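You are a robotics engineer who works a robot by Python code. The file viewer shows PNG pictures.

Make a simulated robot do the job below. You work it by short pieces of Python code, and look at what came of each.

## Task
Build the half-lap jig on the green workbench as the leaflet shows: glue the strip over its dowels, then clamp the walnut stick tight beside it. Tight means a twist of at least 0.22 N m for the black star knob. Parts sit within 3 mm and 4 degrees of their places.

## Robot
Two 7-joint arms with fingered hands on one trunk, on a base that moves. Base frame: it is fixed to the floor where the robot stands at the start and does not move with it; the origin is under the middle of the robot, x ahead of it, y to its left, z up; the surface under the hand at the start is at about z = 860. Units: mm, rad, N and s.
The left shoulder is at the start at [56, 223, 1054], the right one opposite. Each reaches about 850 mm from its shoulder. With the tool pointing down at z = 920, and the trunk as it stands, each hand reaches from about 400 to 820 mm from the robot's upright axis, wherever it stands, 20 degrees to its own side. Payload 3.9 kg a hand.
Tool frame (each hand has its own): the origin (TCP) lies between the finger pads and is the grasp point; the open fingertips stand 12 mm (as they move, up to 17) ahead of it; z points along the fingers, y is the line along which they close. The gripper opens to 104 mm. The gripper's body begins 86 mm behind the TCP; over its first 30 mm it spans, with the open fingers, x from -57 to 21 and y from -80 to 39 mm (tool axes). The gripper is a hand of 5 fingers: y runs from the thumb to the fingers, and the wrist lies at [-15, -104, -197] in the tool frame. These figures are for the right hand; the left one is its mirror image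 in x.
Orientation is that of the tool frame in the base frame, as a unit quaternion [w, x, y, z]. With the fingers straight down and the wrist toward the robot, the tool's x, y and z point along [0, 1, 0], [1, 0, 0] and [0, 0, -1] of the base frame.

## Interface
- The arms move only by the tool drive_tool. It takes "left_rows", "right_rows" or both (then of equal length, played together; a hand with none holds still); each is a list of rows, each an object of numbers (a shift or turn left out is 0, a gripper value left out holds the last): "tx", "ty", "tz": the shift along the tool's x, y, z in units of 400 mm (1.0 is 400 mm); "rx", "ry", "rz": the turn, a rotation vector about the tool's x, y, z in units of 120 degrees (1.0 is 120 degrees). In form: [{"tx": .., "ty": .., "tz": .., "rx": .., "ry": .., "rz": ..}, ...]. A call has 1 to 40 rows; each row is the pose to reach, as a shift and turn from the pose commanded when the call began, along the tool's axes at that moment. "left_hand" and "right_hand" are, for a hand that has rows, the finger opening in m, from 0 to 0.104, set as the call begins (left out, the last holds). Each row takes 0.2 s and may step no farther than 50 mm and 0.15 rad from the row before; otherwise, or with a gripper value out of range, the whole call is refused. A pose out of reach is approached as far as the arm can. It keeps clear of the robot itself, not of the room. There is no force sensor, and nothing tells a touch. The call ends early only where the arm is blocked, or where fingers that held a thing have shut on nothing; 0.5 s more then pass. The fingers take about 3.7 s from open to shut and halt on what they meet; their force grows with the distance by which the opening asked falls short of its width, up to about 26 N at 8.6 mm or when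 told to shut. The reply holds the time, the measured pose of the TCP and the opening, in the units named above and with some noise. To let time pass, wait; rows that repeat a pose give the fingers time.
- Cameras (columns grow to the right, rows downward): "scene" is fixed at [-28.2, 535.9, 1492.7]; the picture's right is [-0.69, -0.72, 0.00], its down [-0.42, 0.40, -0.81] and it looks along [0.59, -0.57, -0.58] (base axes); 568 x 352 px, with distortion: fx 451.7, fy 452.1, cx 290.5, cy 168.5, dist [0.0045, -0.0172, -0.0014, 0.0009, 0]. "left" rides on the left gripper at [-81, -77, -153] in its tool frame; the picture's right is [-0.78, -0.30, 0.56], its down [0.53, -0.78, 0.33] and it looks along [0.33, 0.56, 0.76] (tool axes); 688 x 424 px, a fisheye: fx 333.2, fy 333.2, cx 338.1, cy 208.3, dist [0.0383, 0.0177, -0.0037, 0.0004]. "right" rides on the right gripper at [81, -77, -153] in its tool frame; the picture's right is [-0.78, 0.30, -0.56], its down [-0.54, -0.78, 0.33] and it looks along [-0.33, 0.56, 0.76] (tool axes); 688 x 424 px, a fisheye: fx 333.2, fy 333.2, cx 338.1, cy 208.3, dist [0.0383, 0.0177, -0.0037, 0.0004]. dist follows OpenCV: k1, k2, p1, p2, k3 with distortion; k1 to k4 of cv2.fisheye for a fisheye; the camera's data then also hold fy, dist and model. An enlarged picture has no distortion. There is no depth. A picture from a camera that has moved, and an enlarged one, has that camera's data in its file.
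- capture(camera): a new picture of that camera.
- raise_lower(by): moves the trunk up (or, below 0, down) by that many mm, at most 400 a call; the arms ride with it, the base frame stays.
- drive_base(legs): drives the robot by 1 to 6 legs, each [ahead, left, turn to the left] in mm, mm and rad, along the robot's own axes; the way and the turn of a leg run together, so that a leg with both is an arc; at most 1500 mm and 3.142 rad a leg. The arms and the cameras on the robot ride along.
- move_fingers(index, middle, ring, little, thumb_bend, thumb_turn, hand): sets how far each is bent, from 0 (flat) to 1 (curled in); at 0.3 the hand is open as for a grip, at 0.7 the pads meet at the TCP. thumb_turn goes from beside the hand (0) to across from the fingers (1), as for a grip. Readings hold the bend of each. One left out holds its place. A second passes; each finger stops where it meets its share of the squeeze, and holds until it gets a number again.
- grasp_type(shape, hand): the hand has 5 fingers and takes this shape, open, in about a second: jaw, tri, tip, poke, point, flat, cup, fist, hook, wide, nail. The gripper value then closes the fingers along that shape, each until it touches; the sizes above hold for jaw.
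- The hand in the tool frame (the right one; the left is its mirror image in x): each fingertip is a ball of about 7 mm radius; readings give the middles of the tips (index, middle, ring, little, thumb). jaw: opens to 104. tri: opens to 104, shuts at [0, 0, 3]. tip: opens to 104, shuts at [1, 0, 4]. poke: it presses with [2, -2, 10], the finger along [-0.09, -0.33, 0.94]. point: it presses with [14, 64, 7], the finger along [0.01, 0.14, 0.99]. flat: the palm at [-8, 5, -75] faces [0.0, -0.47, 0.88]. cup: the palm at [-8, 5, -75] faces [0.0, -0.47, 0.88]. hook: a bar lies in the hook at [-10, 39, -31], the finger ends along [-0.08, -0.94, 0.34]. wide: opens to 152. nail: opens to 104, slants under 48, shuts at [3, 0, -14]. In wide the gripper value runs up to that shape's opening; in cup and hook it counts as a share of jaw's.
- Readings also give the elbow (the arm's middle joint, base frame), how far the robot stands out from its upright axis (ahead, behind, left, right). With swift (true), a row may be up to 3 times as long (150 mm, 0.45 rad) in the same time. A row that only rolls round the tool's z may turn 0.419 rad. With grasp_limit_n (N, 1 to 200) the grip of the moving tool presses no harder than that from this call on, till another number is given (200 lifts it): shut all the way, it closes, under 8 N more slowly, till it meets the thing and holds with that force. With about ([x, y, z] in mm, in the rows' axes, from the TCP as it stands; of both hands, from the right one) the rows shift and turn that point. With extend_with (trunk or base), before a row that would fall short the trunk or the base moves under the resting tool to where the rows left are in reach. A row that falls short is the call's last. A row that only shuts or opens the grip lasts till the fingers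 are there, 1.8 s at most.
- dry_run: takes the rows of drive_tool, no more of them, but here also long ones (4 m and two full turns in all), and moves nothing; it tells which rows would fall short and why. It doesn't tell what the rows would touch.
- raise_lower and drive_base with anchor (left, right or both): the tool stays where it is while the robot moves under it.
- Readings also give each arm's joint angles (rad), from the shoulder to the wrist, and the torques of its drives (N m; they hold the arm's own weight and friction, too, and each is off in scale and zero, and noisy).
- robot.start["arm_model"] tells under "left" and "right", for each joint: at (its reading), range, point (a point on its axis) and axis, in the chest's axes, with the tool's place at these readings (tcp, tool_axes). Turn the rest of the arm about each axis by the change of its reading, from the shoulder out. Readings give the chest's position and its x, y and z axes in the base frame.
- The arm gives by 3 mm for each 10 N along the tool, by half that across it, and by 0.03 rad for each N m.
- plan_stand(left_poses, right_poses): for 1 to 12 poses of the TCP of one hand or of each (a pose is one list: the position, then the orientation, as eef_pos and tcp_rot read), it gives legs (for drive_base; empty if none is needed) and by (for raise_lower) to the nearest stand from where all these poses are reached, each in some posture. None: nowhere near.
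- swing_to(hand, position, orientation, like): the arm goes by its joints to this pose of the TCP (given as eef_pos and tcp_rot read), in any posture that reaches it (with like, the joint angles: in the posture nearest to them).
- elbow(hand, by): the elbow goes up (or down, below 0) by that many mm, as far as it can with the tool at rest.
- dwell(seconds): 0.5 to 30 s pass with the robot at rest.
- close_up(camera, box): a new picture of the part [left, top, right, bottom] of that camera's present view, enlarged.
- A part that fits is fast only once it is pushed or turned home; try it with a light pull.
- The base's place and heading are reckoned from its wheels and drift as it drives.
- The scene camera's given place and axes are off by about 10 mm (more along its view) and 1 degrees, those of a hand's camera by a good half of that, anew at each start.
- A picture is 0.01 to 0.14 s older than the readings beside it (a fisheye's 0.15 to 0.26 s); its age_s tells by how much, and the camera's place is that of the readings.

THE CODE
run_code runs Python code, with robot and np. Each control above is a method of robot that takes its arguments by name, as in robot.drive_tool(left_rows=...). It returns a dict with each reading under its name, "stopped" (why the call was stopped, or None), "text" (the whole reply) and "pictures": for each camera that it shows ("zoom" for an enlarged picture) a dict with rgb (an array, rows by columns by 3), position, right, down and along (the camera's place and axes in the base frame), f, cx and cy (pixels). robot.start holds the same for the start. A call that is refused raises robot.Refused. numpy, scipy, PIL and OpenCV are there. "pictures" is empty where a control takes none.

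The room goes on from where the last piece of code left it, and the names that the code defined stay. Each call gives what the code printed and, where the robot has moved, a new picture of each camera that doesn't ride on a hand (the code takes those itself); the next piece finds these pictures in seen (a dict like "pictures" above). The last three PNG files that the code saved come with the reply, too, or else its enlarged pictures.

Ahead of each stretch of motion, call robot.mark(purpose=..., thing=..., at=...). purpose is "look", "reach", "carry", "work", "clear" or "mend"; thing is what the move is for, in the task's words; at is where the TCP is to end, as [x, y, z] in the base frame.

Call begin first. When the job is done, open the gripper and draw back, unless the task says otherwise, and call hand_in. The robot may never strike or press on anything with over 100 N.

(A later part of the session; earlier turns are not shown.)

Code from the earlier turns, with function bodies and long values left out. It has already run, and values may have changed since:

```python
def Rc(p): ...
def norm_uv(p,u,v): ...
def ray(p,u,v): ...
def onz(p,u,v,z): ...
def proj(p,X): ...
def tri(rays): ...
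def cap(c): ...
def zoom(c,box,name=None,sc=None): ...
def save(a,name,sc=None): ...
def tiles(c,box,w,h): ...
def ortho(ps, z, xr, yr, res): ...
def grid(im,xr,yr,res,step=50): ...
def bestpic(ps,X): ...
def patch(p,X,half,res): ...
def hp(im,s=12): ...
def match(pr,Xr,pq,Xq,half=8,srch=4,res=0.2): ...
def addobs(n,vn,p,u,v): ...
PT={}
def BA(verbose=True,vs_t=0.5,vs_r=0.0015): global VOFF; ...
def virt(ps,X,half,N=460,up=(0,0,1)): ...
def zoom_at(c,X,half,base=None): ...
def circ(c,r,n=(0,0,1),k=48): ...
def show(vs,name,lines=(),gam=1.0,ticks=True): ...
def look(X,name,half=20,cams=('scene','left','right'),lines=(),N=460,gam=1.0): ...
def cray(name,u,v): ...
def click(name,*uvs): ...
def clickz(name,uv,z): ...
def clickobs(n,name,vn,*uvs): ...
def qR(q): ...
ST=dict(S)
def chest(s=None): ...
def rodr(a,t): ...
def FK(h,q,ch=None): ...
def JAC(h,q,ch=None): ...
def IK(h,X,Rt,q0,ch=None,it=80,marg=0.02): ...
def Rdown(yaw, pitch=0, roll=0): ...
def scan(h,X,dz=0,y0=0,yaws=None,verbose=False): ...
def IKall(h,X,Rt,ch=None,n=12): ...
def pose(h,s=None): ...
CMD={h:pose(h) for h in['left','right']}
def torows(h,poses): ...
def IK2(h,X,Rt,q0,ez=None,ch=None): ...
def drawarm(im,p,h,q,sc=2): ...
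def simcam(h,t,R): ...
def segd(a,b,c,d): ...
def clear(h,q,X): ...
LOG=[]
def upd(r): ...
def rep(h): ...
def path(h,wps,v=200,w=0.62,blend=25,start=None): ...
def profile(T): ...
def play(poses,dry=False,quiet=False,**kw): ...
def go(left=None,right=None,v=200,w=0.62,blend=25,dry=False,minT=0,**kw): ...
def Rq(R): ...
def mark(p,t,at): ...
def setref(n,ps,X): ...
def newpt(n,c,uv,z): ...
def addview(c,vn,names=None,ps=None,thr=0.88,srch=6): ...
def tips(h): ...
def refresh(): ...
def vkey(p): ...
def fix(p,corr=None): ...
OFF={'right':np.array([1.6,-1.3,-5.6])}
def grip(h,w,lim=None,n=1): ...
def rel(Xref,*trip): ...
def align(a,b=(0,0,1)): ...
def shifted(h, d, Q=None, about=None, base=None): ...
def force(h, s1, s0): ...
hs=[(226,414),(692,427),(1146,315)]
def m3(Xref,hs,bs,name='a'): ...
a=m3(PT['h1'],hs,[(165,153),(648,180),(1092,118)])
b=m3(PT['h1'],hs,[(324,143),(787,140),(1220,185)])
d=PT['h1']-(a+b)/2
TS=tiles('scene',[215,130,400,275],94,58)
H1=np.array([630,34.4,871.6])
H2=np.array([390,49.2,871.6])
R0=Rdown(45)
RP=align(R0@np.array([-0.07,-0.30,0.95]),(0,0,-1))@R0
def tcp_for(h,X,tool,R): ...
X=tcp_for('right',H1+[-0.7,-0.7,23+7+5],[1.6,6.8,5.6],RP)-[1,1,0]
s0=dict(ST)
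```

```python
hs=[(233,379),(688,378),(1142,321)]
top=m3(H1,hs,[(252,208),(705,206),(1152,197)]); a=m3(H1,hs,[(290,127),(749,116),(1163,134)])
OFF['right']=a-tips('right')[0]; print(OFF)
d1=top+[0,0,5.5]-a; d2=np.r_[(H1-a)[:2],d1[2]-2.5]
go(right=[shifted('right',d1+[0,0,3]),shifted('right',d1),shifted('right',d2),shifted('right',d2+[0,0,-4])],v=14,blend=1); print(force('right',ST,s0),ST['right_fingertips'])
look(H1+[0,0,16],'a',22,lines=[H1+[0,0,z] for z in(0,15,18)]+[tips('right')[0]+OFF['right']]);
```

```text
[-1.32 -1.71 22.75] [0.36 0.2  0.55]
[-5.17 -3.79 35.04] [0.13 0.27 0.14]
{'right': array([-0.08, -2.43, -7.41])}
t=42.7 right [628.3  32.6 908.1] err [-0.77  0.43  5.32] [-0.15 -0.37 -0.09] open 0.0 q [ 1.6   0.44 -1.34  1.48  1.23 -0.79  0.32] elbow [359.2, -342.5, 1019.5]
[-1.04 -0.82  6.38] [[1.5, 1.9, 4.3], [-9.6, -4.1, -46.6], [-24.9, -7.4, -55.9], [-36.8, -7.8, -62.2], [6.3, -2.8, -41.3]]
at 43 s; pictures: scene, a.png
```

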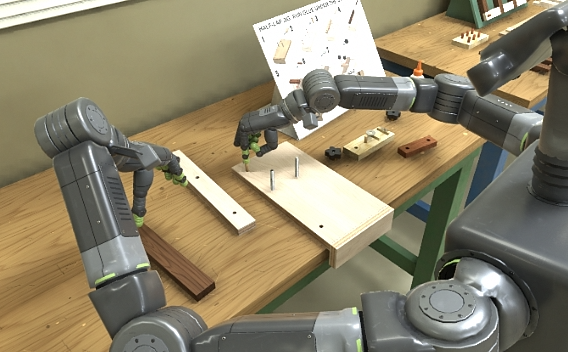

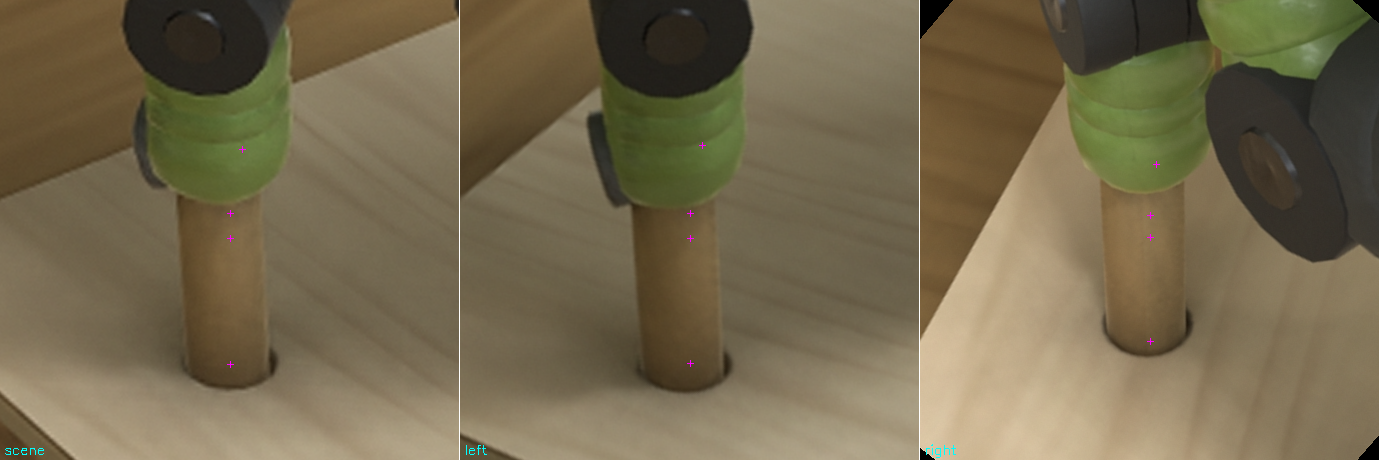

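```python
print(ST['text'][:1500])
for s in LOG[-13:]: print(s['time_s'],s['right_eef_pos'],s['right_joint torques'],s['chest position'],s['chest axes'][0])
print(JAC('right',ST['right_joint angles'])[0][:3]/1000)
```

```text
time_s: 42.7
left_eef_pos: [557.6, 285.4, 985.6]
left_tcp_rot: [0.003, 0.985, 0.175, -0.002]
left_opening: 103.8
left_shape: jaw
left_bend: [0.3, 0.3, 0.3, 0.3, 0.3, 0.97]
left_fingertips: [[-6.3, 57.5, 3.0], [11.4, 59.4, 4.0], [28.6, 60.0, 0.5], [42.7, 57.5, -18.7], [0.5, -59.1, 1.9]]
left_joint angles: [1.461, 0.766, -0.609, 1.318, 1.62, -1.777, -0.702]
left_joint torques: [15.69, 2.28, 5.24, 1.18, 0.36, 0.36, 0.02]
left_elbow: [295.1, 442.3, 1005.6]
right_eef_pos: [628.3, 32.6, 908.1]
right_tcp_rot: [0.029, 0.378, 0.912, 0.154]
right_opening: 0.0
right_shape: poke
right_bend: [0.7, 0.93, 0.95, 0.96, 1.0, 1.0]
right_fingertips: [[1.5, 1.9, 4.3], [-9.6, -4.1, -46.6], [-24.9, -7.4, -55.9], [-36.8, -7.8, -62.2], [6.3, -2.8, -41.3]]
right_joint angles: [1.599, 0.436, -1.342, 1.475, 1.232, -0.789, 0.321]
right_joint torques: [11.32, 0.12, 2.76, 1.15, -0.04, 0.05, -0.19]
right_elbow: [359.2, -342.5, 1019.5]
right joints allow a turn about the tool's z of: [2.618, -1.396]
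trunk travel left (down, up): [-178.0, 213.0]
robot x, y, heading: [-0.1, -2.0, 0.001]
stands out: [677.0, 422.0, 519.0, 416.0]
chest position: [18.3, 1.2, 1061.1]
chest axes: [[0.9867, -0.0002, -0.1624], [0.0, 1.0, -0.0008], [0.1624, 0.0008, 0.9867]]
22.7 [512.6, -212.8, 924.8] [11.36, 0.6, 5.06, 0.51, 0.07, 0.75, -0.13] [17.1, -1.1, 1061.3] [0.9868, 0.0, -0.1621]
26.1 [638.2, 44.2, 915.2] [15.99, -0.5, 4.52, 1.44, -0.18, 0.86, -0.06] [20.5, 0.3, 1058.9] [0.9862, -0.0002, -0.1659]
27.1 [636.6, 43.6, 906.4] [16.45, -0.13, 4.84, 1.47, -0.14, 0.85, -0.07] [20.5, 0.3, 1058.9] [0.9861, -0.0002, -0.1659]
28.3 [636.9, 44.7, 896.5] [13.11, -0.6, 3.3, 0.94, -0.18, 0.49, -0.14] [18.4, 1.4, 1059.1] [0.9863, -0.0002, -0.1652]
29.8 [637.6, 43.4, 889.7] [10.76, -1.04, 2.06, 2.18, 0.35, 0.14, -0.06] [19.4, 1.0, 1061.1] [0.9865, -0.0004, -0.1638]
31.3 [636.3, 43.9, 890.1] [12.67, 0.0, 2.27, 1.16, 0.18, -0.29, -0.19] [20.1, 1.5, 1060.1] [0.9864, 0.0, -0.1642]
32.5 [637.2, 46.5, 911.2] [16.61, -0.13, 4.71, 1.27, -0.11, 0.77, -0.08] [20.6, 1.3, 1060.0] [0.9863, -0.0003, -0.1648]
33.8 [637.3, 46.8, 911.5] [16.14, -0.1, 4.36, 1.1, -0.04, 0.68, -0.09] [20.2, 2.1, 1061.5] [0.9863, -0.0002, -0.1647]
36.1 [637.8, 47.4, 903.0] [8.2, 0.63, -0.17, 0.74, 0.07, -1.34, -0.3] [18.8, 2.7, 1059.9] [0.9866, -0.0001, -0.1635]
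38.0 [639.6, 47.2, 926.7] [16.8, 0.39, 4.57, 1.55, -0.16, 0.83, -0.06] [19.4, 1.7, 1060.2] [0.9863, -0.0002, -0.1648]
39.6 [639.5, 47.1, 926.5] [16.98, 0.14, 4.67, 1.05, -0.15, 0.71, -0.15] [19.3, 1.7, 1060.2] [0.9863, -0.0002, -0.1648]
40.8 [625.3, 29.8, 916.4] [15.32, 0.16, 5.32, 1.91, -0.1, 0.86, -0.08] [20.1, 0.5, 1061.3] [0.9865, -0.0001, -0.1635]
42.7 [628.3, 32.6, 908.1] [11.32, 0.12, 2.76, 1.15, -0.04, 0.05, -0.19] [18.3, 1.2, 1061.1] [0.9867, -0.0002, -0.1624]
[[ 0.15  0.25  0.09 -0.34 -0.15  0.06 -0.02]
 [ 0.   -0.59  0.06  0.27  0.1   0.15  0.03]
 [ 0.57 -0.03  0.47  0.07 -0.01  0.16  0.01]]
at 43 s; pictures: none, as the robot has not moved
```

```python
go(right=[shifted('right',[-0.9,-0.7,-11])],v=14); print(force('right',ST,s0),ST['right_fingertips'][0],ST['right_joint torques'])
look(H1+[0,0,16],'a',22,lines=[H1+[0,0,z] for z in(0,15,18)]+[tips('right')[0]+OFF['right']]);
```

```text
t=44.3 right [628.3  33.2 902.6] err [ 0.13  1.73 10.82] [ 0.37 -0.59 -0.07] open 0.0 q [ 1.58  0.44 -1.34  1.48  1.22 -0.77  0.32] elbow [355.9, -345.5, 1013.9]
[-1.97 -1.14 12.73] [2.6, -1.0, 3.3] [7.49, 0.03, 0.13, 0.56, -0.13, -0.9, -0.29]
at 44 s; pictures: scene, a.png
```

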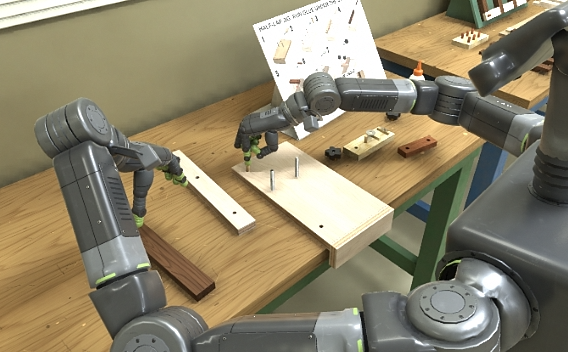

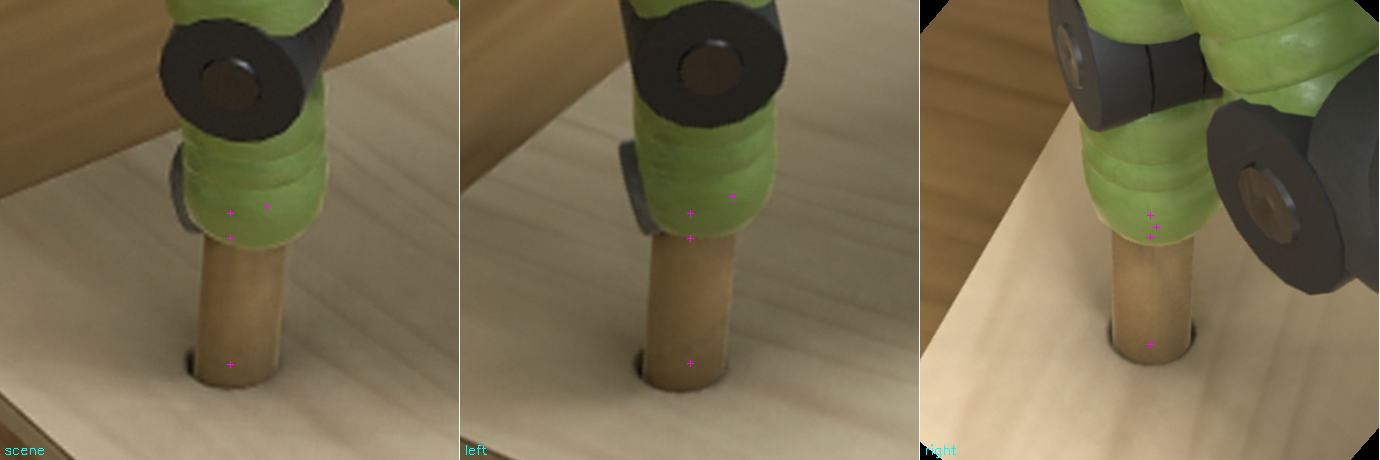

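```python
go(right=[shifted('right',[1.3,0.9,-7])],v=14); print(force('right',ST,s0),ST['right_fingertips'][0],ST['right_joint torques'])
look(H1+[0,0,16],'a',22,lines=[H1+[0,0,z] for z in(0,15,18)]+[tips('right')[0]+OFF['right']]);
```

```text
t=45.5 right [630.1  33.7 900.7] err [ 0.63  1.33 15.92] [ 0.53 -0.8   0.02] open 0.0 q [ 1.58  0.44 -1.34  1.47  1.22 -0.76  0.31] elbow [356.3, -343.2, 1015.7]
[-0.88 -0.82 17.8 ] [2.2, -0.8, 2.0] [4.17, 0.18, -2.29, 0.46, 0.01, -1.85, -0.34]
at 46 s; pictures: scene, a.png
```

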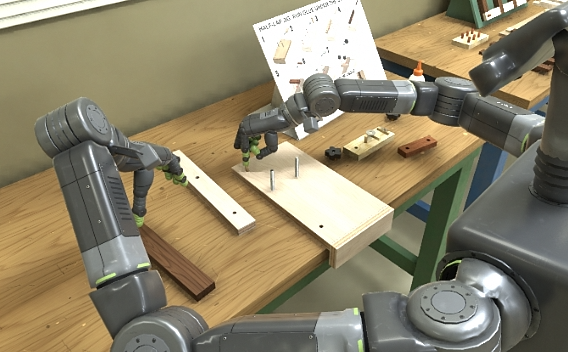

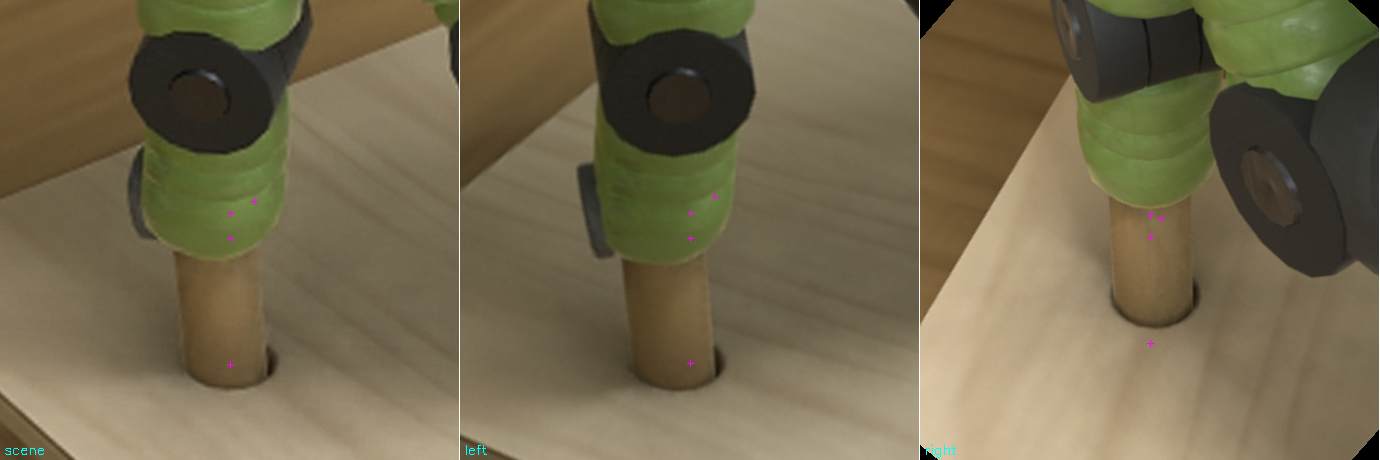

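```python
OFF['right']=np.array([0,-2.0,-6.0])
x=CMD['right'][0]
mark('work','first dowel',[630,35.5,912])
go(right=[([x[0],x[1],906],RP),([629.5,35,915],Rdown(45))],v=70,blend=3)
upd(robot.grasp_type(shape='tip',hand='right'))
look(H1+[0,0,10],'a',16,lines=[H1+[0,0,z] for z in(0,15,18)]);
```

```text
t=48.9 right [629.7  35.1 914.8] err [ 0.2  0.1 -0.2] [-0.04 -0.11  0.08] open 0.0 q [ 1.75  0.25 -1.4   1.22  1.4  -1.1   0.2 ] elbow [378.4, -287.0, 1065.5]
at 50 s; pictures: scene, a.png
```

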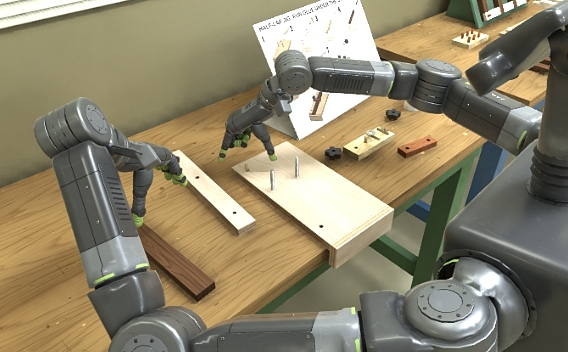

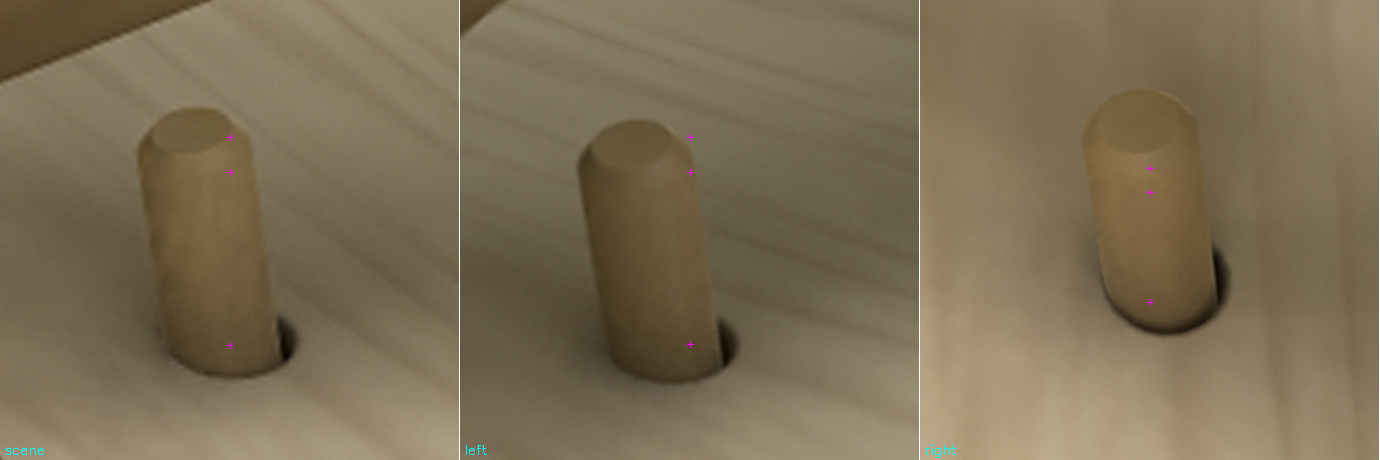

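```python
hs=[(232,344),(675,345),(1166,279)]
top=m3(H1,hs,[(192,130),(635,144),(1139,121)])
X=H1-OFF['right']+[0.6,0.6,16.7]; print(X)
go(right=[(X,Rdown(45))],minT=2.6,right_hand=0.022); print(ST['right_fingertips']); s0=dict(ST)
look(H1+[0,0,12],'a',26,lines=[H1+[0,0,z] for z in(0,18)]+[x+OFF['right'] for x in tips('right')]);
```

```text
[ 1.97  1.92 18.01] [0.18 0.08 0.16]
[630.6  37.  894.3]
t=55.5 right [631.8  37.6 892.9] err [ 1.2  0.6 -1.4] [-0.04 -0.11  0.08] open 21.9 q [ 1.71  0.25 -1.41  1.23  1.37 -1.07  0.21] elbow [378.2, -283.7, 1051.4]
[[1.0, 16.6, 3.7], [-9.6, -4.1, -46.6], [-25.2, -7.3, -56.0], [-36.8, -7.8, -62.2], [-0.2, -19.6, 3.3]]
at 56 s; pictures: scene, a.png
```

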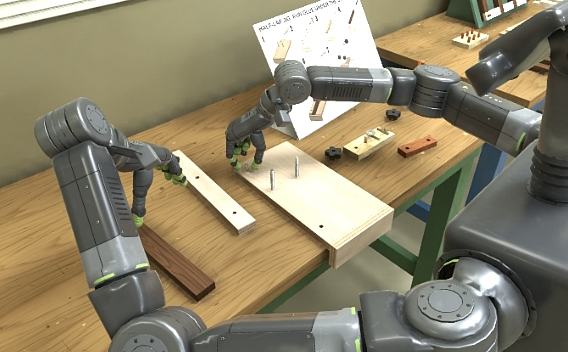

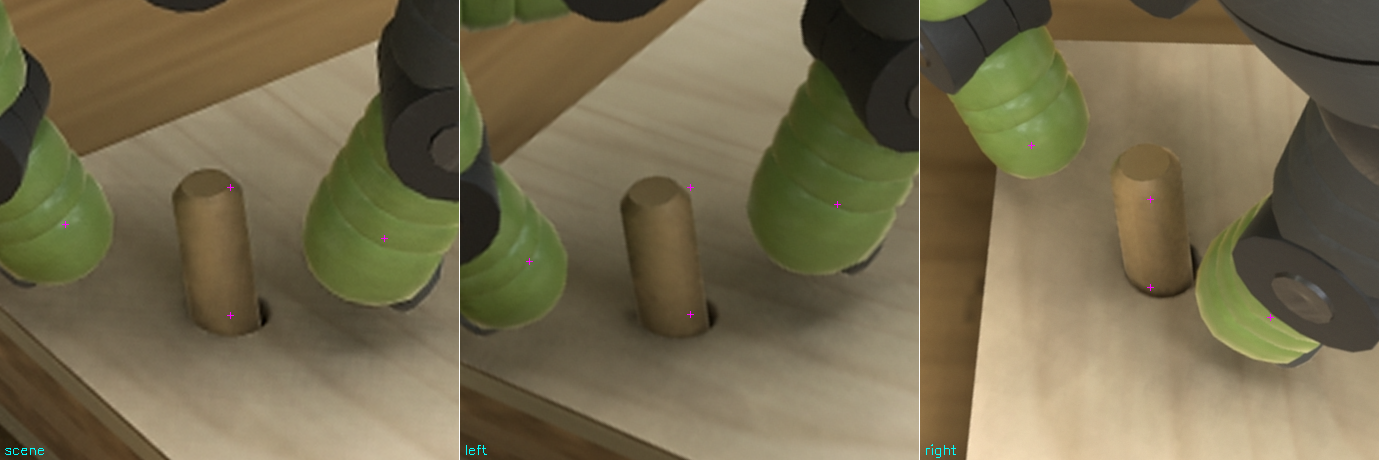

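```python
hs=[(231,314),(680,314),(1160,264)]
a=m3(H1,hs,[(56,228),(510,271),(1032,123)]); b=m3(H1,hs,[(370,240),(813,210),(1270,289)]); mid=(a+b)/2; print(mid-H1, mid-(tips('right')[0]+tips('right')[4])/2)
d=H1-mid; d[2]=0.5; print(d)
go(right=[shifted('right',d)],minT=0.6,right_hand=0,grasp_limit_n=5); print(ST['right_fingertips'],force('right',ST,s0))
look(H1+[0,0,12],'a',20,lines=[H1+[0,0,z] for z in(0,18)]);
```

```text
[13.34 14.73 10.79] [0.21 0.12 0.12]
[-10.86 -11.63  11.41] [0.17 0.1  0.26]
[ 1.24  1.55 11.1 ] [ 0.78 -0.86 -6.7 ]
[-1.24 -1.55  0.5 ]
t=57.4 right [630.3  36.1 894. ] err [ 0.94  0.65 -0.8 ] [-0.04 -0.11  0.08] open 2.2 q [ 1.71  0.26 -1.41  1.24  1.37 -1.07  0.21] elbow [375.9, -284.1, 1051.4]
[[2.0, 8.1, 3.6], [-8.5, -4.4, -55.2], [-25.4, -6.5, -63.1], [-37.1, -6.7, -68.0], [-0.3, -11.0, 3.0]] [0.52 0.46 1.65]
at 57 s; pictures: scene, a.png
```

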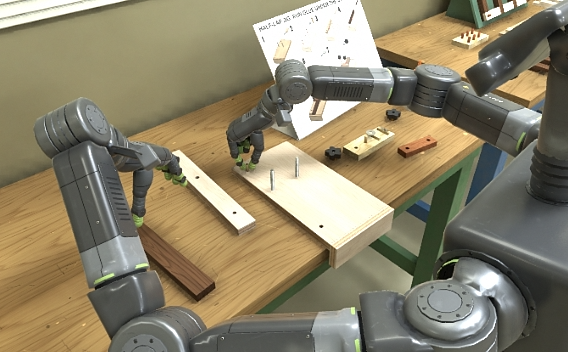

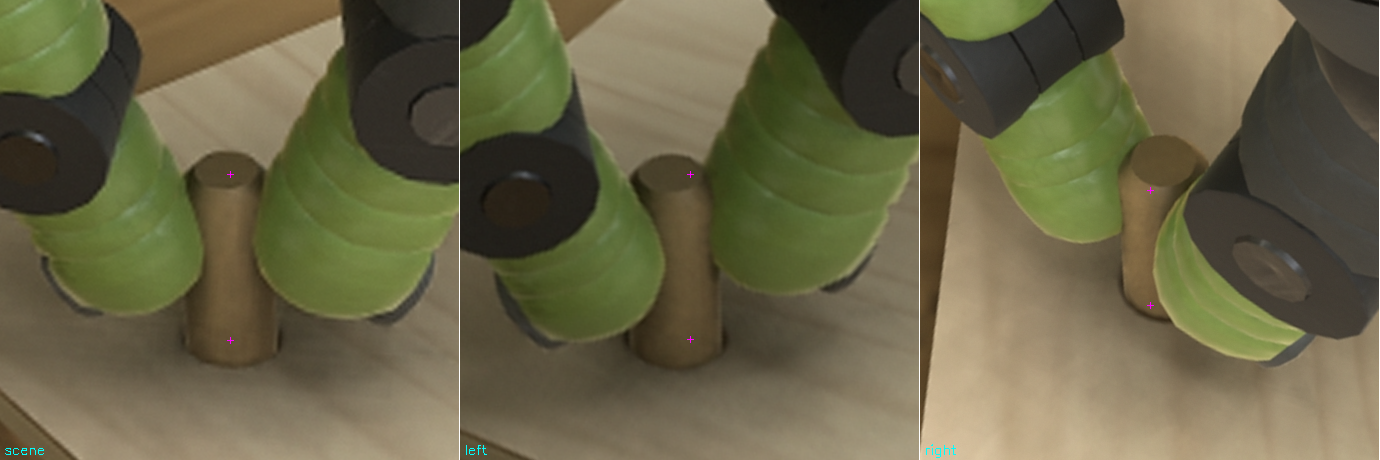

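```python
go(right=[shifted('right',[-0.4,-0.3,5])],v=14); print(ST['right_fingertips'],force('right',ST,s0))
look(H1+[0,0,12],'a',20,lines=[H1+[0,0,z] for z in(0,18)]);
```

```text
t=58.5 right [627.9  37.2 902.3] err [-1.06  2.05  2.5 ] [ 0.06 -0.15  0.23] open 2.2 q [ 1.72  0.26 -1.4   1.24  1.38 -1.08  0.21] elbow [375.7, -287.6, 1058.3]
[[2.1, 3.2, 2.4], [-8.7, -3.2, -57.0], [-24.6, -5.4, -63.9], [-37.3, -5.7, -70.0], [0.5, -8.5, 2.8]] [-1.9   1.06  2.49]
at 58 s; pictures: scene, a.png
```

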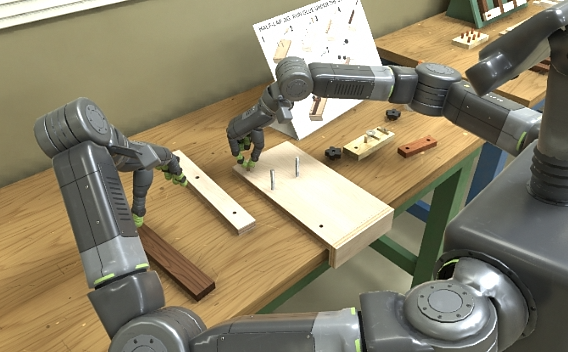

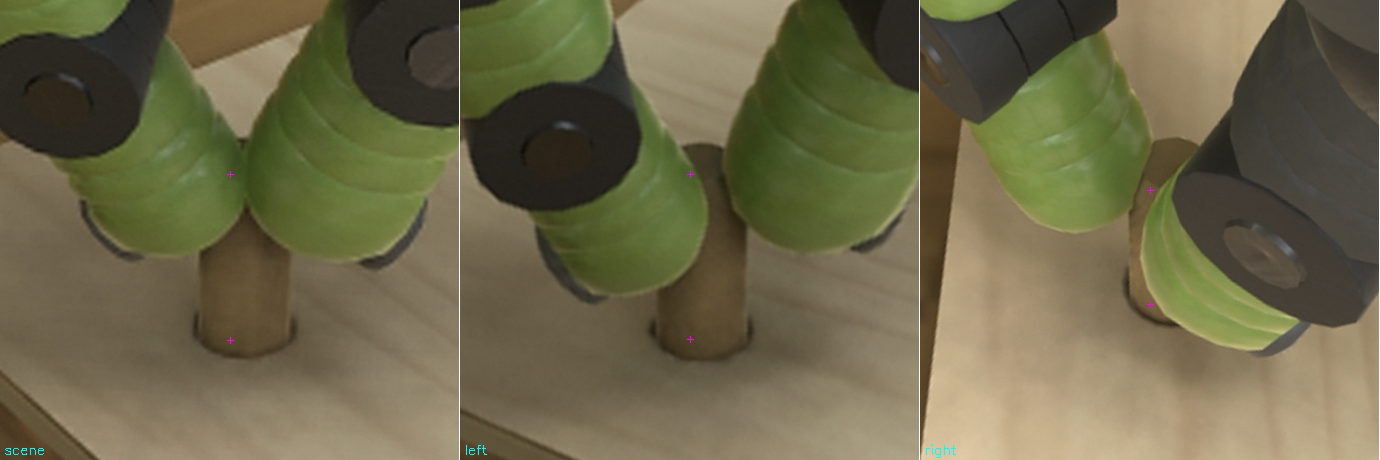

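```python
mark('clear','first dowel',CMD['right'][0]+[0,0,25])
grip('right',0.021)
mark('reach','second dowel',[510.8,-247.5,894.3])
x=CMD['right'][0]
go(right=[(x+[0,0,42],Rdown(45)),([514,-240,942],Rdown(45)),([510.8,-247.5,905],Rdown(45))],v=190,blend=20)
OFF['right']=np.array([1.7,-0.8,-5.0]); print(ST['right_fingertips'])
look(PT['d2'],'a',30,cams=('scene','right'),N=680,lines=[x+OFF['right'] for x in tips('right')]+[PT['d2']]);
look(H1+[0,0,10],'b',16,cams=('scene','left'),lines=[H1+[0,0,z] for z in(0,18)]);
look(H2,'c',16,cams=('scene','left'),lines=[H2,circ(H2,4.25)]);
```

```text
t=59.8 right [629.2  34.7 899.1] err [ 0.24 -0.45 -0.7 ] [ 0.06 -0.15  0.08] open 23.5 q [ 1.72  0.26 -1.4   1.24  1.38 -1.09  0.21] elbow [377.6, -286.6, 1056.1]
[[0.2, 18.7, 4.0], [-9.1, -2.8, -47.6], [-24.9, -7.5, -56.3], [-36.3, -8.4, -61.0], [0.7, -19.2, 3.2]] [0.61, 0.93, 0.95, 0.96, 0.61, 1.0]
t=62.5 right [ 510.8 -248.3  905.9] err [ 0.  -0.8  0.9] [ 0.17 -0.19  0.23] open 23.5 q [ 1.62  1.14 -1.27  1.87  1.62 -1.13 -0.07] elbow [209.2, -514.0, 1042.0]
[[0.2, 18.7, 4.0], [-9.0, -3.9, -46.9], [-24.9, -7.5, -56.3], [-35.6, -9.3, -60.3], [0.7, -19.2, 3.2]]
at 62 s; pictures: scene, a.png, b.png, c.png
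```

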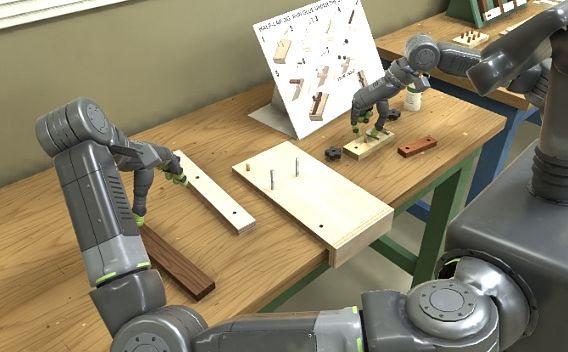

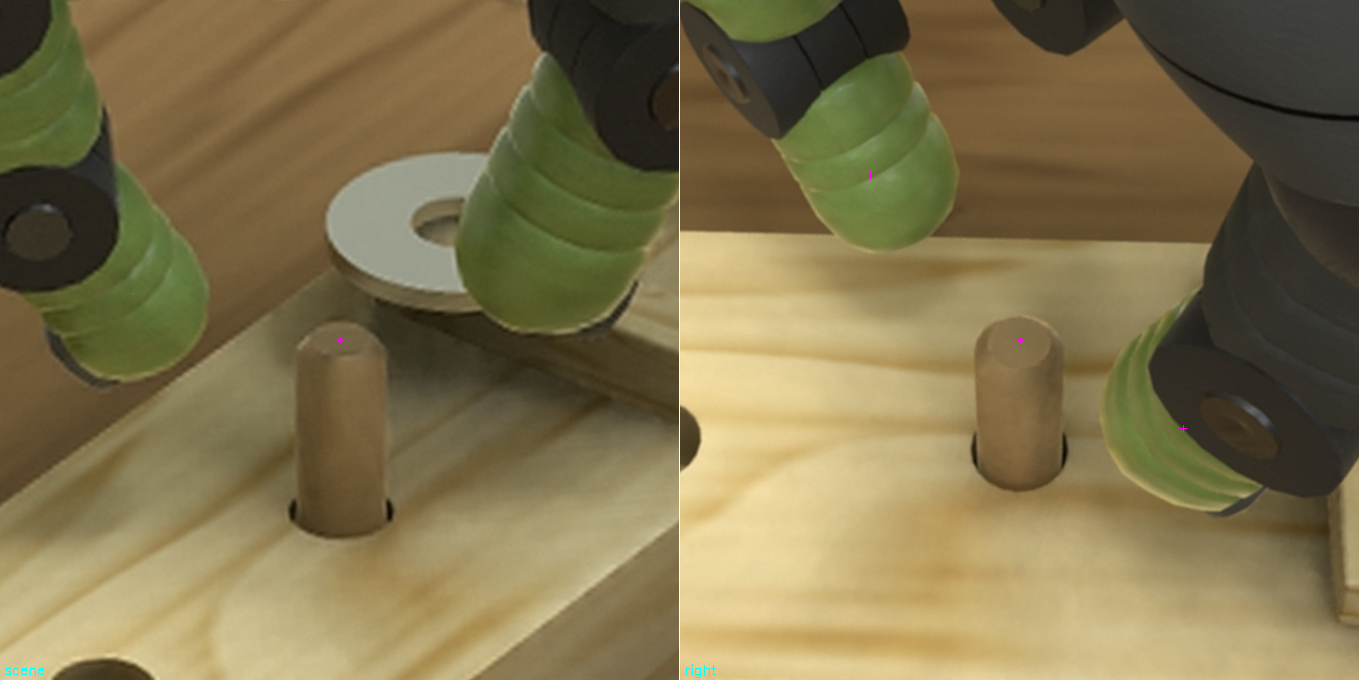

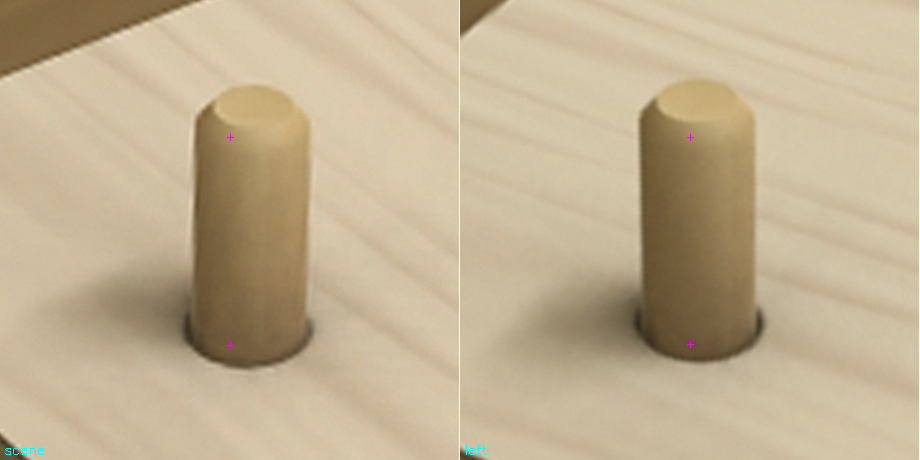

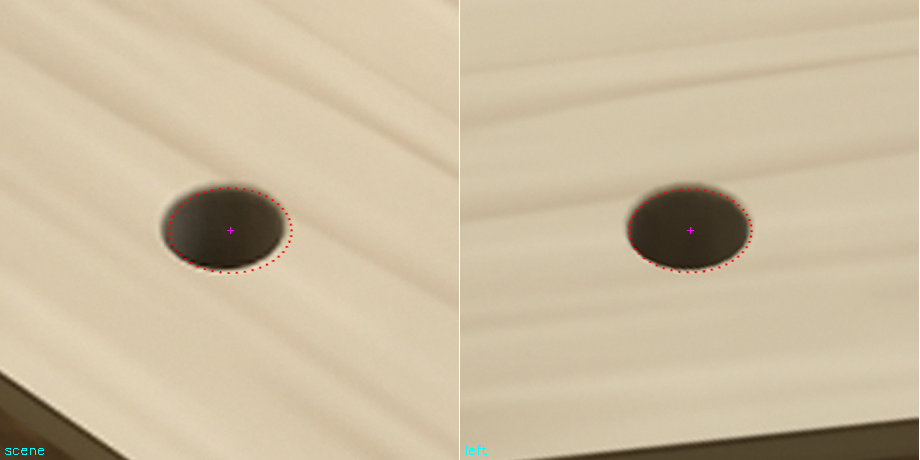

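```python
H1=clickz('b',(248,328),871.6); H2=clickz('c',(223,227),871.5); print(H1,H2)
hs=[(340,338),(1019,342)]; D=PT['d2']
a=m3(D,hs,[(135,307),(887,180)]); b=m3(D,hs,[(540,249),(1198,414)]); mid=(a+b)/2; d=D-mid; print(d)
d[2]=894.6-CMD['right'][0][2]; d[:2]+=[0.2,-0.5]
go(right=[shifted('right',d)],v=50); t,R=pose('right'); print('dowel in tool',R.T@(D-OFF['right']-t))
grip('right',0,7)
look(D-[0,0,5],'a',25,cams=('scene','right'),N=680,lines=[D]);
```

```text
[630.8   32.18 871.6 ] [390.63  49.2  871.5 ]
[14.1  11.76  4.67] [0.36 0.36]
[-11.21 -14.9    5.54] [0.05 0.05]
[-1.45  1.57 -5.1 ]
t=64.2 right [ 509.2 -246.6  895.6] err [-0.35 -0.17  1.  ] [ 0.11 -0.04  0.08] open 23.5 q [ 1.64  1.15 -1.32  1.88  1.62 -1.09 -0.07] elbow [207.6, -514.0, 1042.2]
dowel in tool [-2.3   0.11  0.78]
t=65.9 right [ 508.8 -245.   895.8] err [-0.75  1.43  1.2 ] [ 0.11 -0.04  0.08] open 2.7 q [ 1.64  1.15 -1.32  1.89  1.62 -1.09 -0.07] elbow [207.6, -514.0, 1042.2]
[[1.5, 6.9, 4.0], [-8.5, -4.1, -53.4], [-24.3, -6.8, -61.2], [-35.1, -7.8, -67.1], [-0.2, -9.1, 3.0]] [0.68, 0.97, 0.99, 1.0, 0.68, 1.0]
at 66 s; pictures: scene, a.png
```

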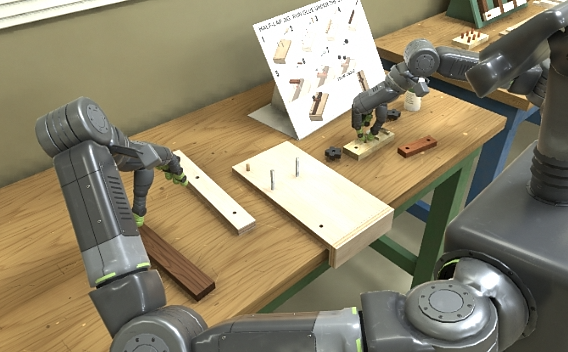

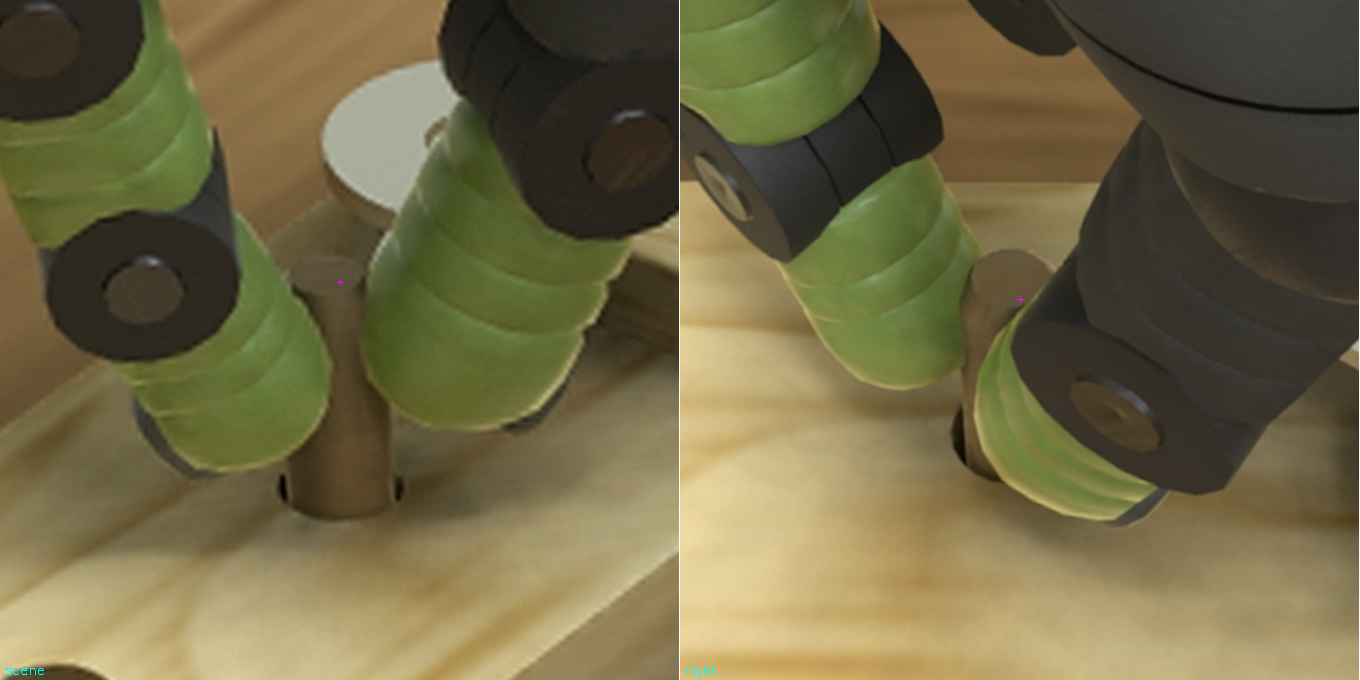

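```python
mark('mend','second dowel',[511.3,-248,894.3])
grip('right',0.019)
go(right=[([511.3,-248.2,894.2],Rdown(45))],v=20); t,R=pose('right'); e=R.T@(D-OFF['right']-t); print('dowel in tool',e)
if abs(e[0]-0.2)<1: grip('right',0,7)
look(D-[0,0,5],'a',25,cams=('scene','right'),N=680,lines=[D]);
```

```text
t=67.4 right [ 508.8 -245.   895.8] err [-0.75  1.43  1.2 ] [ 0.11 -0.04  0.08] open 17.9 q [ 1.64  1.15 -1.32  1.89  1.62 -1.09 -0.07] elbow [207.6, -514.0, 1042.2]
[[0.9, 17.3, 4.1], [-7.7, -3.1, -47.9], [-24.7, -6.7, -56.3], [-37.2, -8.1, -61.9], [0.2, -16.4, 3.0]] [0.61, 0.93, 0.96, 0.96, 0.63, 1.0]
t=68.0 right [ 510.6 -247.7  895. ] err [-0.7  0.5  0.8] [ 0.11 -0.04  0.08] open 18.0 q [ 1.64  1.15 -1.32  1.88  1.62 -1.09 -0.07] elbow [207.6, -514.0, 1042.2]
dowel in tool [-0.53 -0.1   0.18]
t=69.5 right [ 510.8 -247.2  894.9] err [-0.5  1.   0.7] [ 0.11 -0.04  0.08] open 2.6 q [ 1.64  1.15 -1.32  1.88  1.62 -1.09 -0.07] elbow [207.6, -514.0, 1042.2]
[[0.9, 6.5, 4.1], [-8.0, -3.1, -53.2], [-24.9, -7.2, -61.0], [-35.9, -8.5, -65.4], [0.0, -10.6, 3.1]] [0.68, 0.97, 0.99, 0.99, 0.67, 1.0]
at 70 s; pictures: scene, a.png
```

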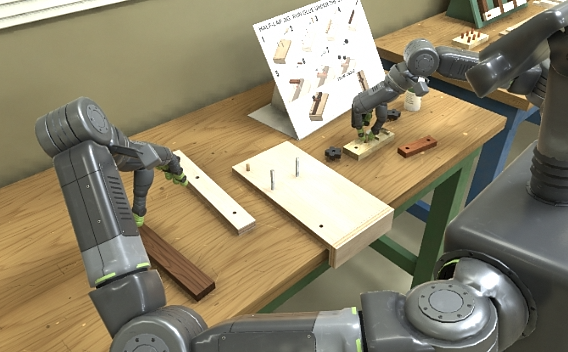

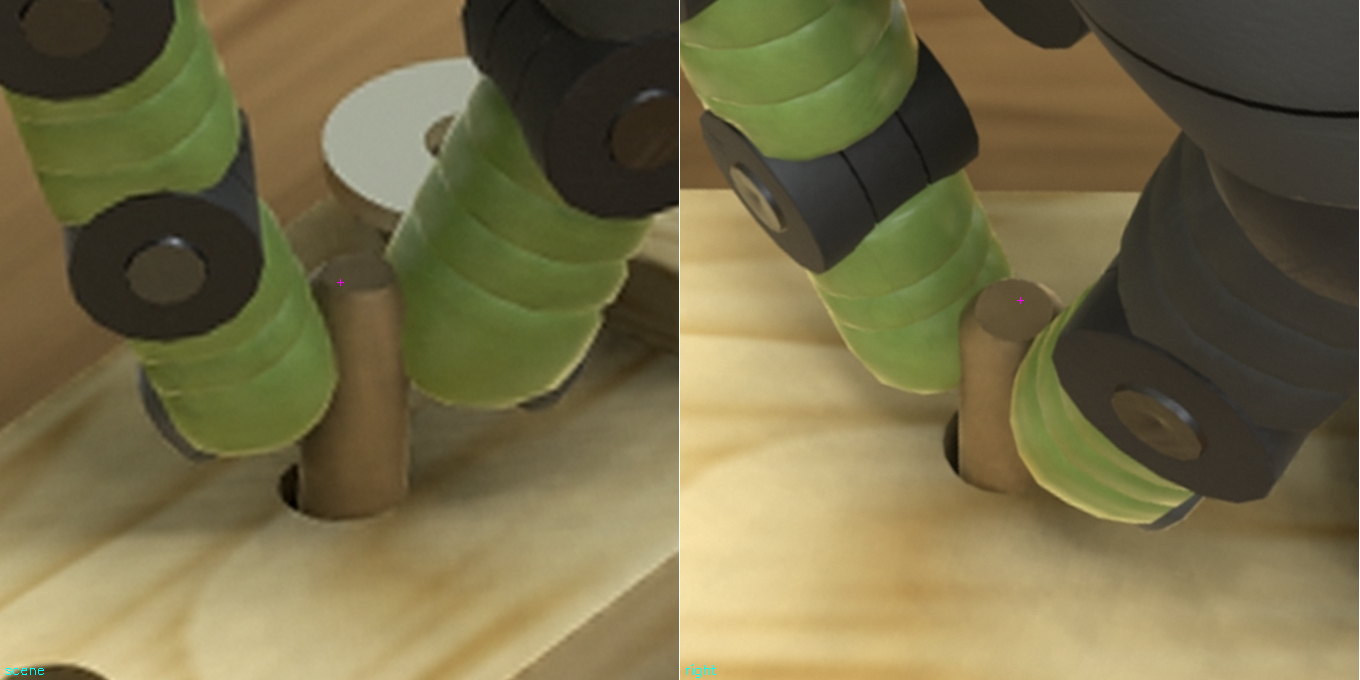

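```python
H=H2-np.array([1,-1.5,-6]); mark('carry','second dowel',[H[0],H[1],897])
go(right=[([511.6,-247.8,922],Rdown(45))],v=45); print(ST['right_fingertips'])
look(D+[0,0,15],'a',25,cams=('scene','right'),N=680,lines=[D]);
```

```text
t=71.0 right [ 512.3 -246.9  921.9] err [ 0.7  0.9 -0.1] [ 0.11 -0.04  0.08] open 3.6 q [ 1.68  1.13 -1.29  1.86  1.66 -1.15 -0.07] elbow [213.6, -512.9, 1049.5]
[[2.5, 5.5, 4.3], [-8.4, -2.5, -59.3], [-25.4, -4.1, -65.2], [-36.9, -4.3, -71.0], [0.0, -10.6, 3.1]]
at 71 s; pictures: scene, a.png
```

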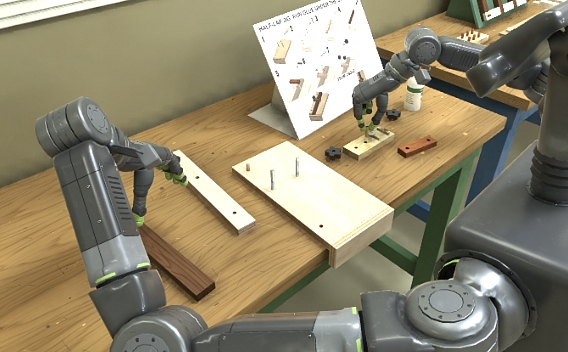

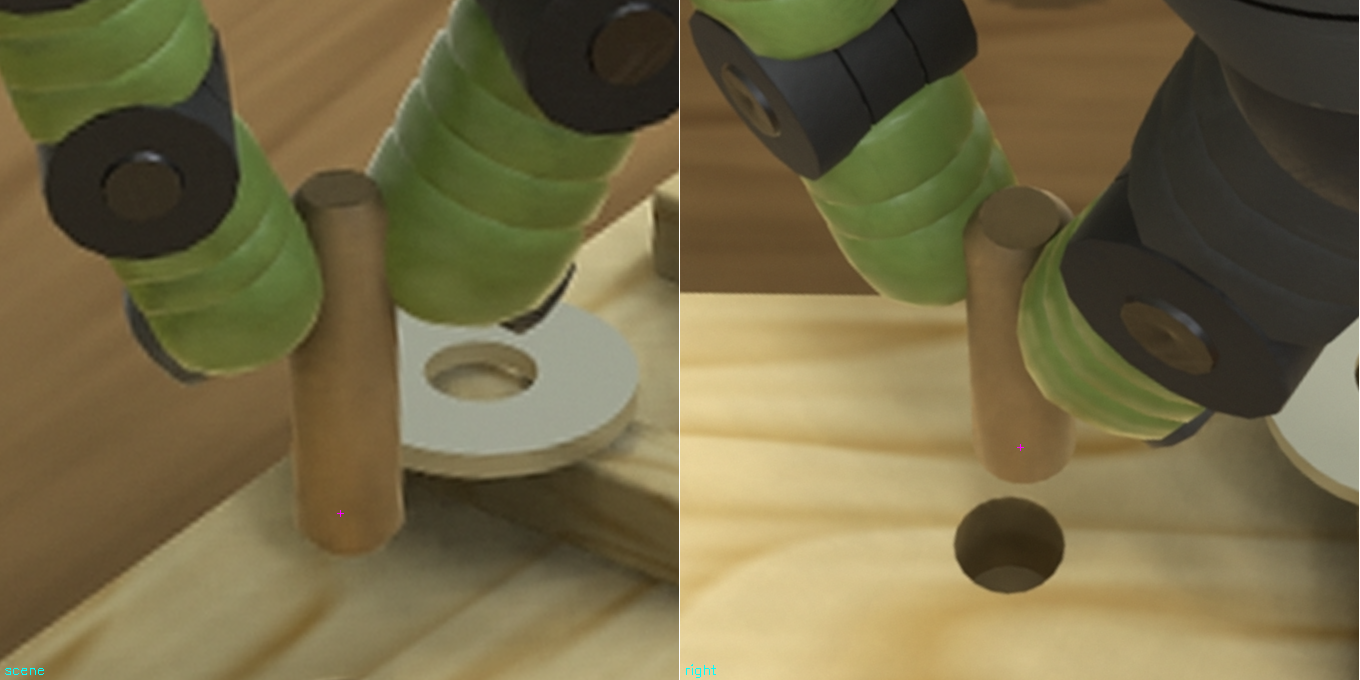

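```python
wp=[([505,-230,940],Rdown(45)),([H[0]+6,H[1]-14,938],Rdown(45)),([H[0]+1,H[1]+1,913],Rdown(45))]
r=go(right=wp,v=170,blend=20,dry=True)
if 'every row' in r['text']:
    go(right=wp,v=170,blend=20); print(ST['right_fingertips'])
    look(H2+[0,0,18],'a',25,lines=[H2]);
```

```text
every row is in reach
t=74.5 right [391.6  50.4 912.1] err [ 0.97 -1.3  -0.9 ] [-0.04 -0.11  0.08] open 3.8 q [ 1.79  0.4  -1.43  2.15  1.16 -1.32  1.02] elbow [364.5, -334.9, 1072.0]
[[2.5, 5.5, 4.3], [-8.4, -2.5, -59.3], [-25.4, -4.1, -65.2], [-36.9, -4.3, -71.0], [0.0, -10.6, 3.1]]
at 75 s; pictures: scene, a.png
```

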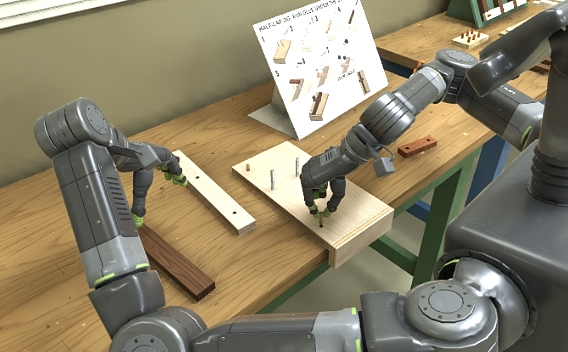

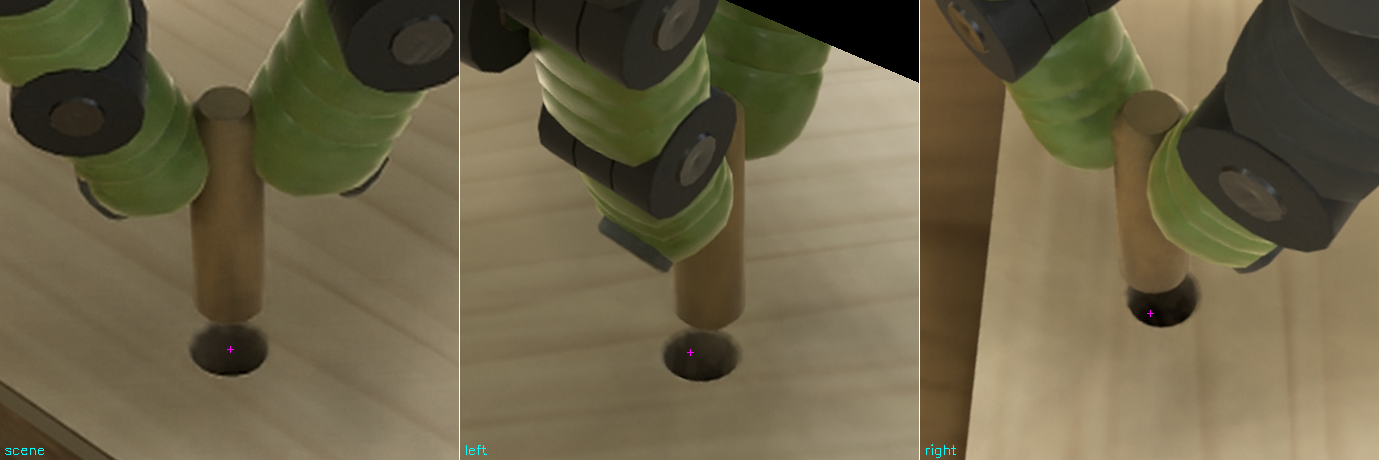

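```python
hs=[(229,350),(701,355),(1163,297)]
bot=m3(H2,hs,[(229,306),(710,314),(1153,272)]); top=m3(H2,hs,[(225,103),(710,108),(1153,112)])
d=H2-bot; s0=dict(ST)
go(right=[shifted('right',d+[0,0,2]),shifted('right',d+[0,0,0.5])],v=25,blend=1)
look(H2+[0,0,14],'a',20,lines=[H2]);
```

```text
[-0.78  1.08  7.36] [0.45 0.28 0.24]
[-0.33  1.26 37.05] [0.57 0.63 0.07]
t=75.5 right [392.8  51.2 906.2] err [1.39 0.58 0.06] [-0.04 -0.11  0.08] open 3.7 q [ 1.77  0.4  -1.44  2.16  1.14 -1.32  1.02] elbow [364.7, -333.6, 1070.9]
at 76 s; pictures: scene, a.png
```

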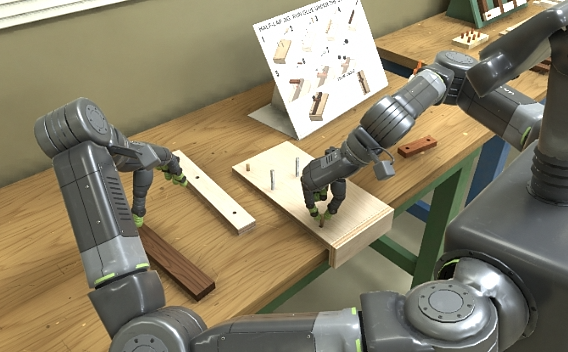

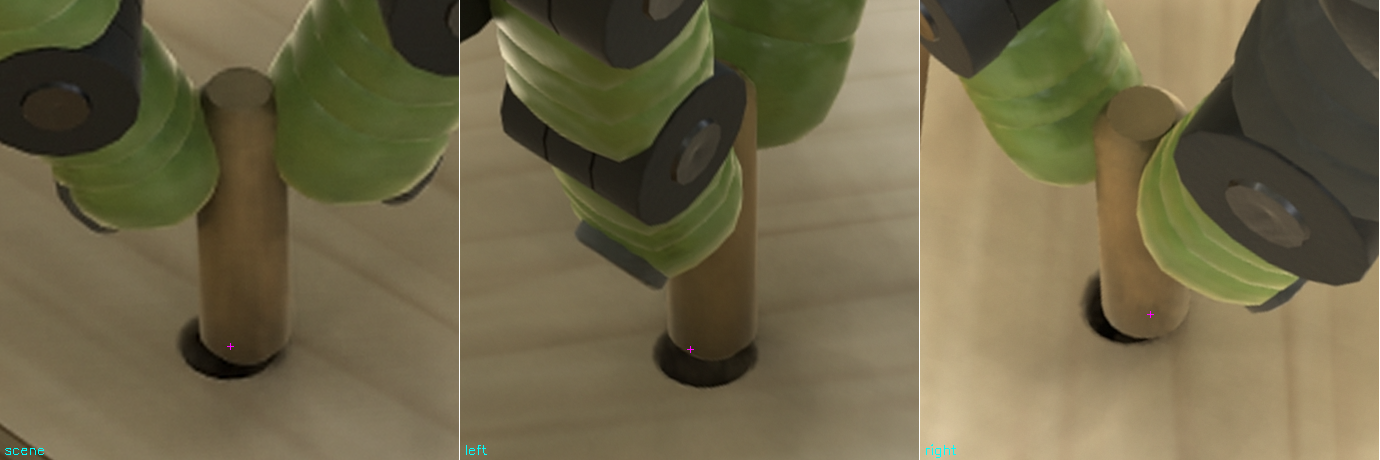

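```python
hs=[(229,347),(705,354),(1128,303)]
bot=m3(H2,hs,[(247,345),(713,340),(1145,312)]); d=H2-bot
mark('work','second dowel',CMD['right'][0]+[0,0,-12])
go(right=[shifted('right',[d[0]*.8,d[1]*.8,-0.3]),shifted('right',[d[0]*.8,d[1]*.8,d[2]-3])],v=10,blend=0.5); print(force('right',ST,s0))
look(H2+[0,0,14],'a',20,lines=[H2]);
```

```text
[-1.03 -1.45  0.01] [0.2  0.14 0.08]
t=76.6 right [393.3  51.5 905.5] err [ 1.07 -0.28  2.37] [-0.04 -0.11  0.08] open 3.1 q [ 1.77  0.4  -1.44  2.16  1.13 -1.31  1.02] elbow [361.8, -329.8, 1072.0]
[-0.17  0.21  0.56]
at 77 s; pictures: scene, a.png
```

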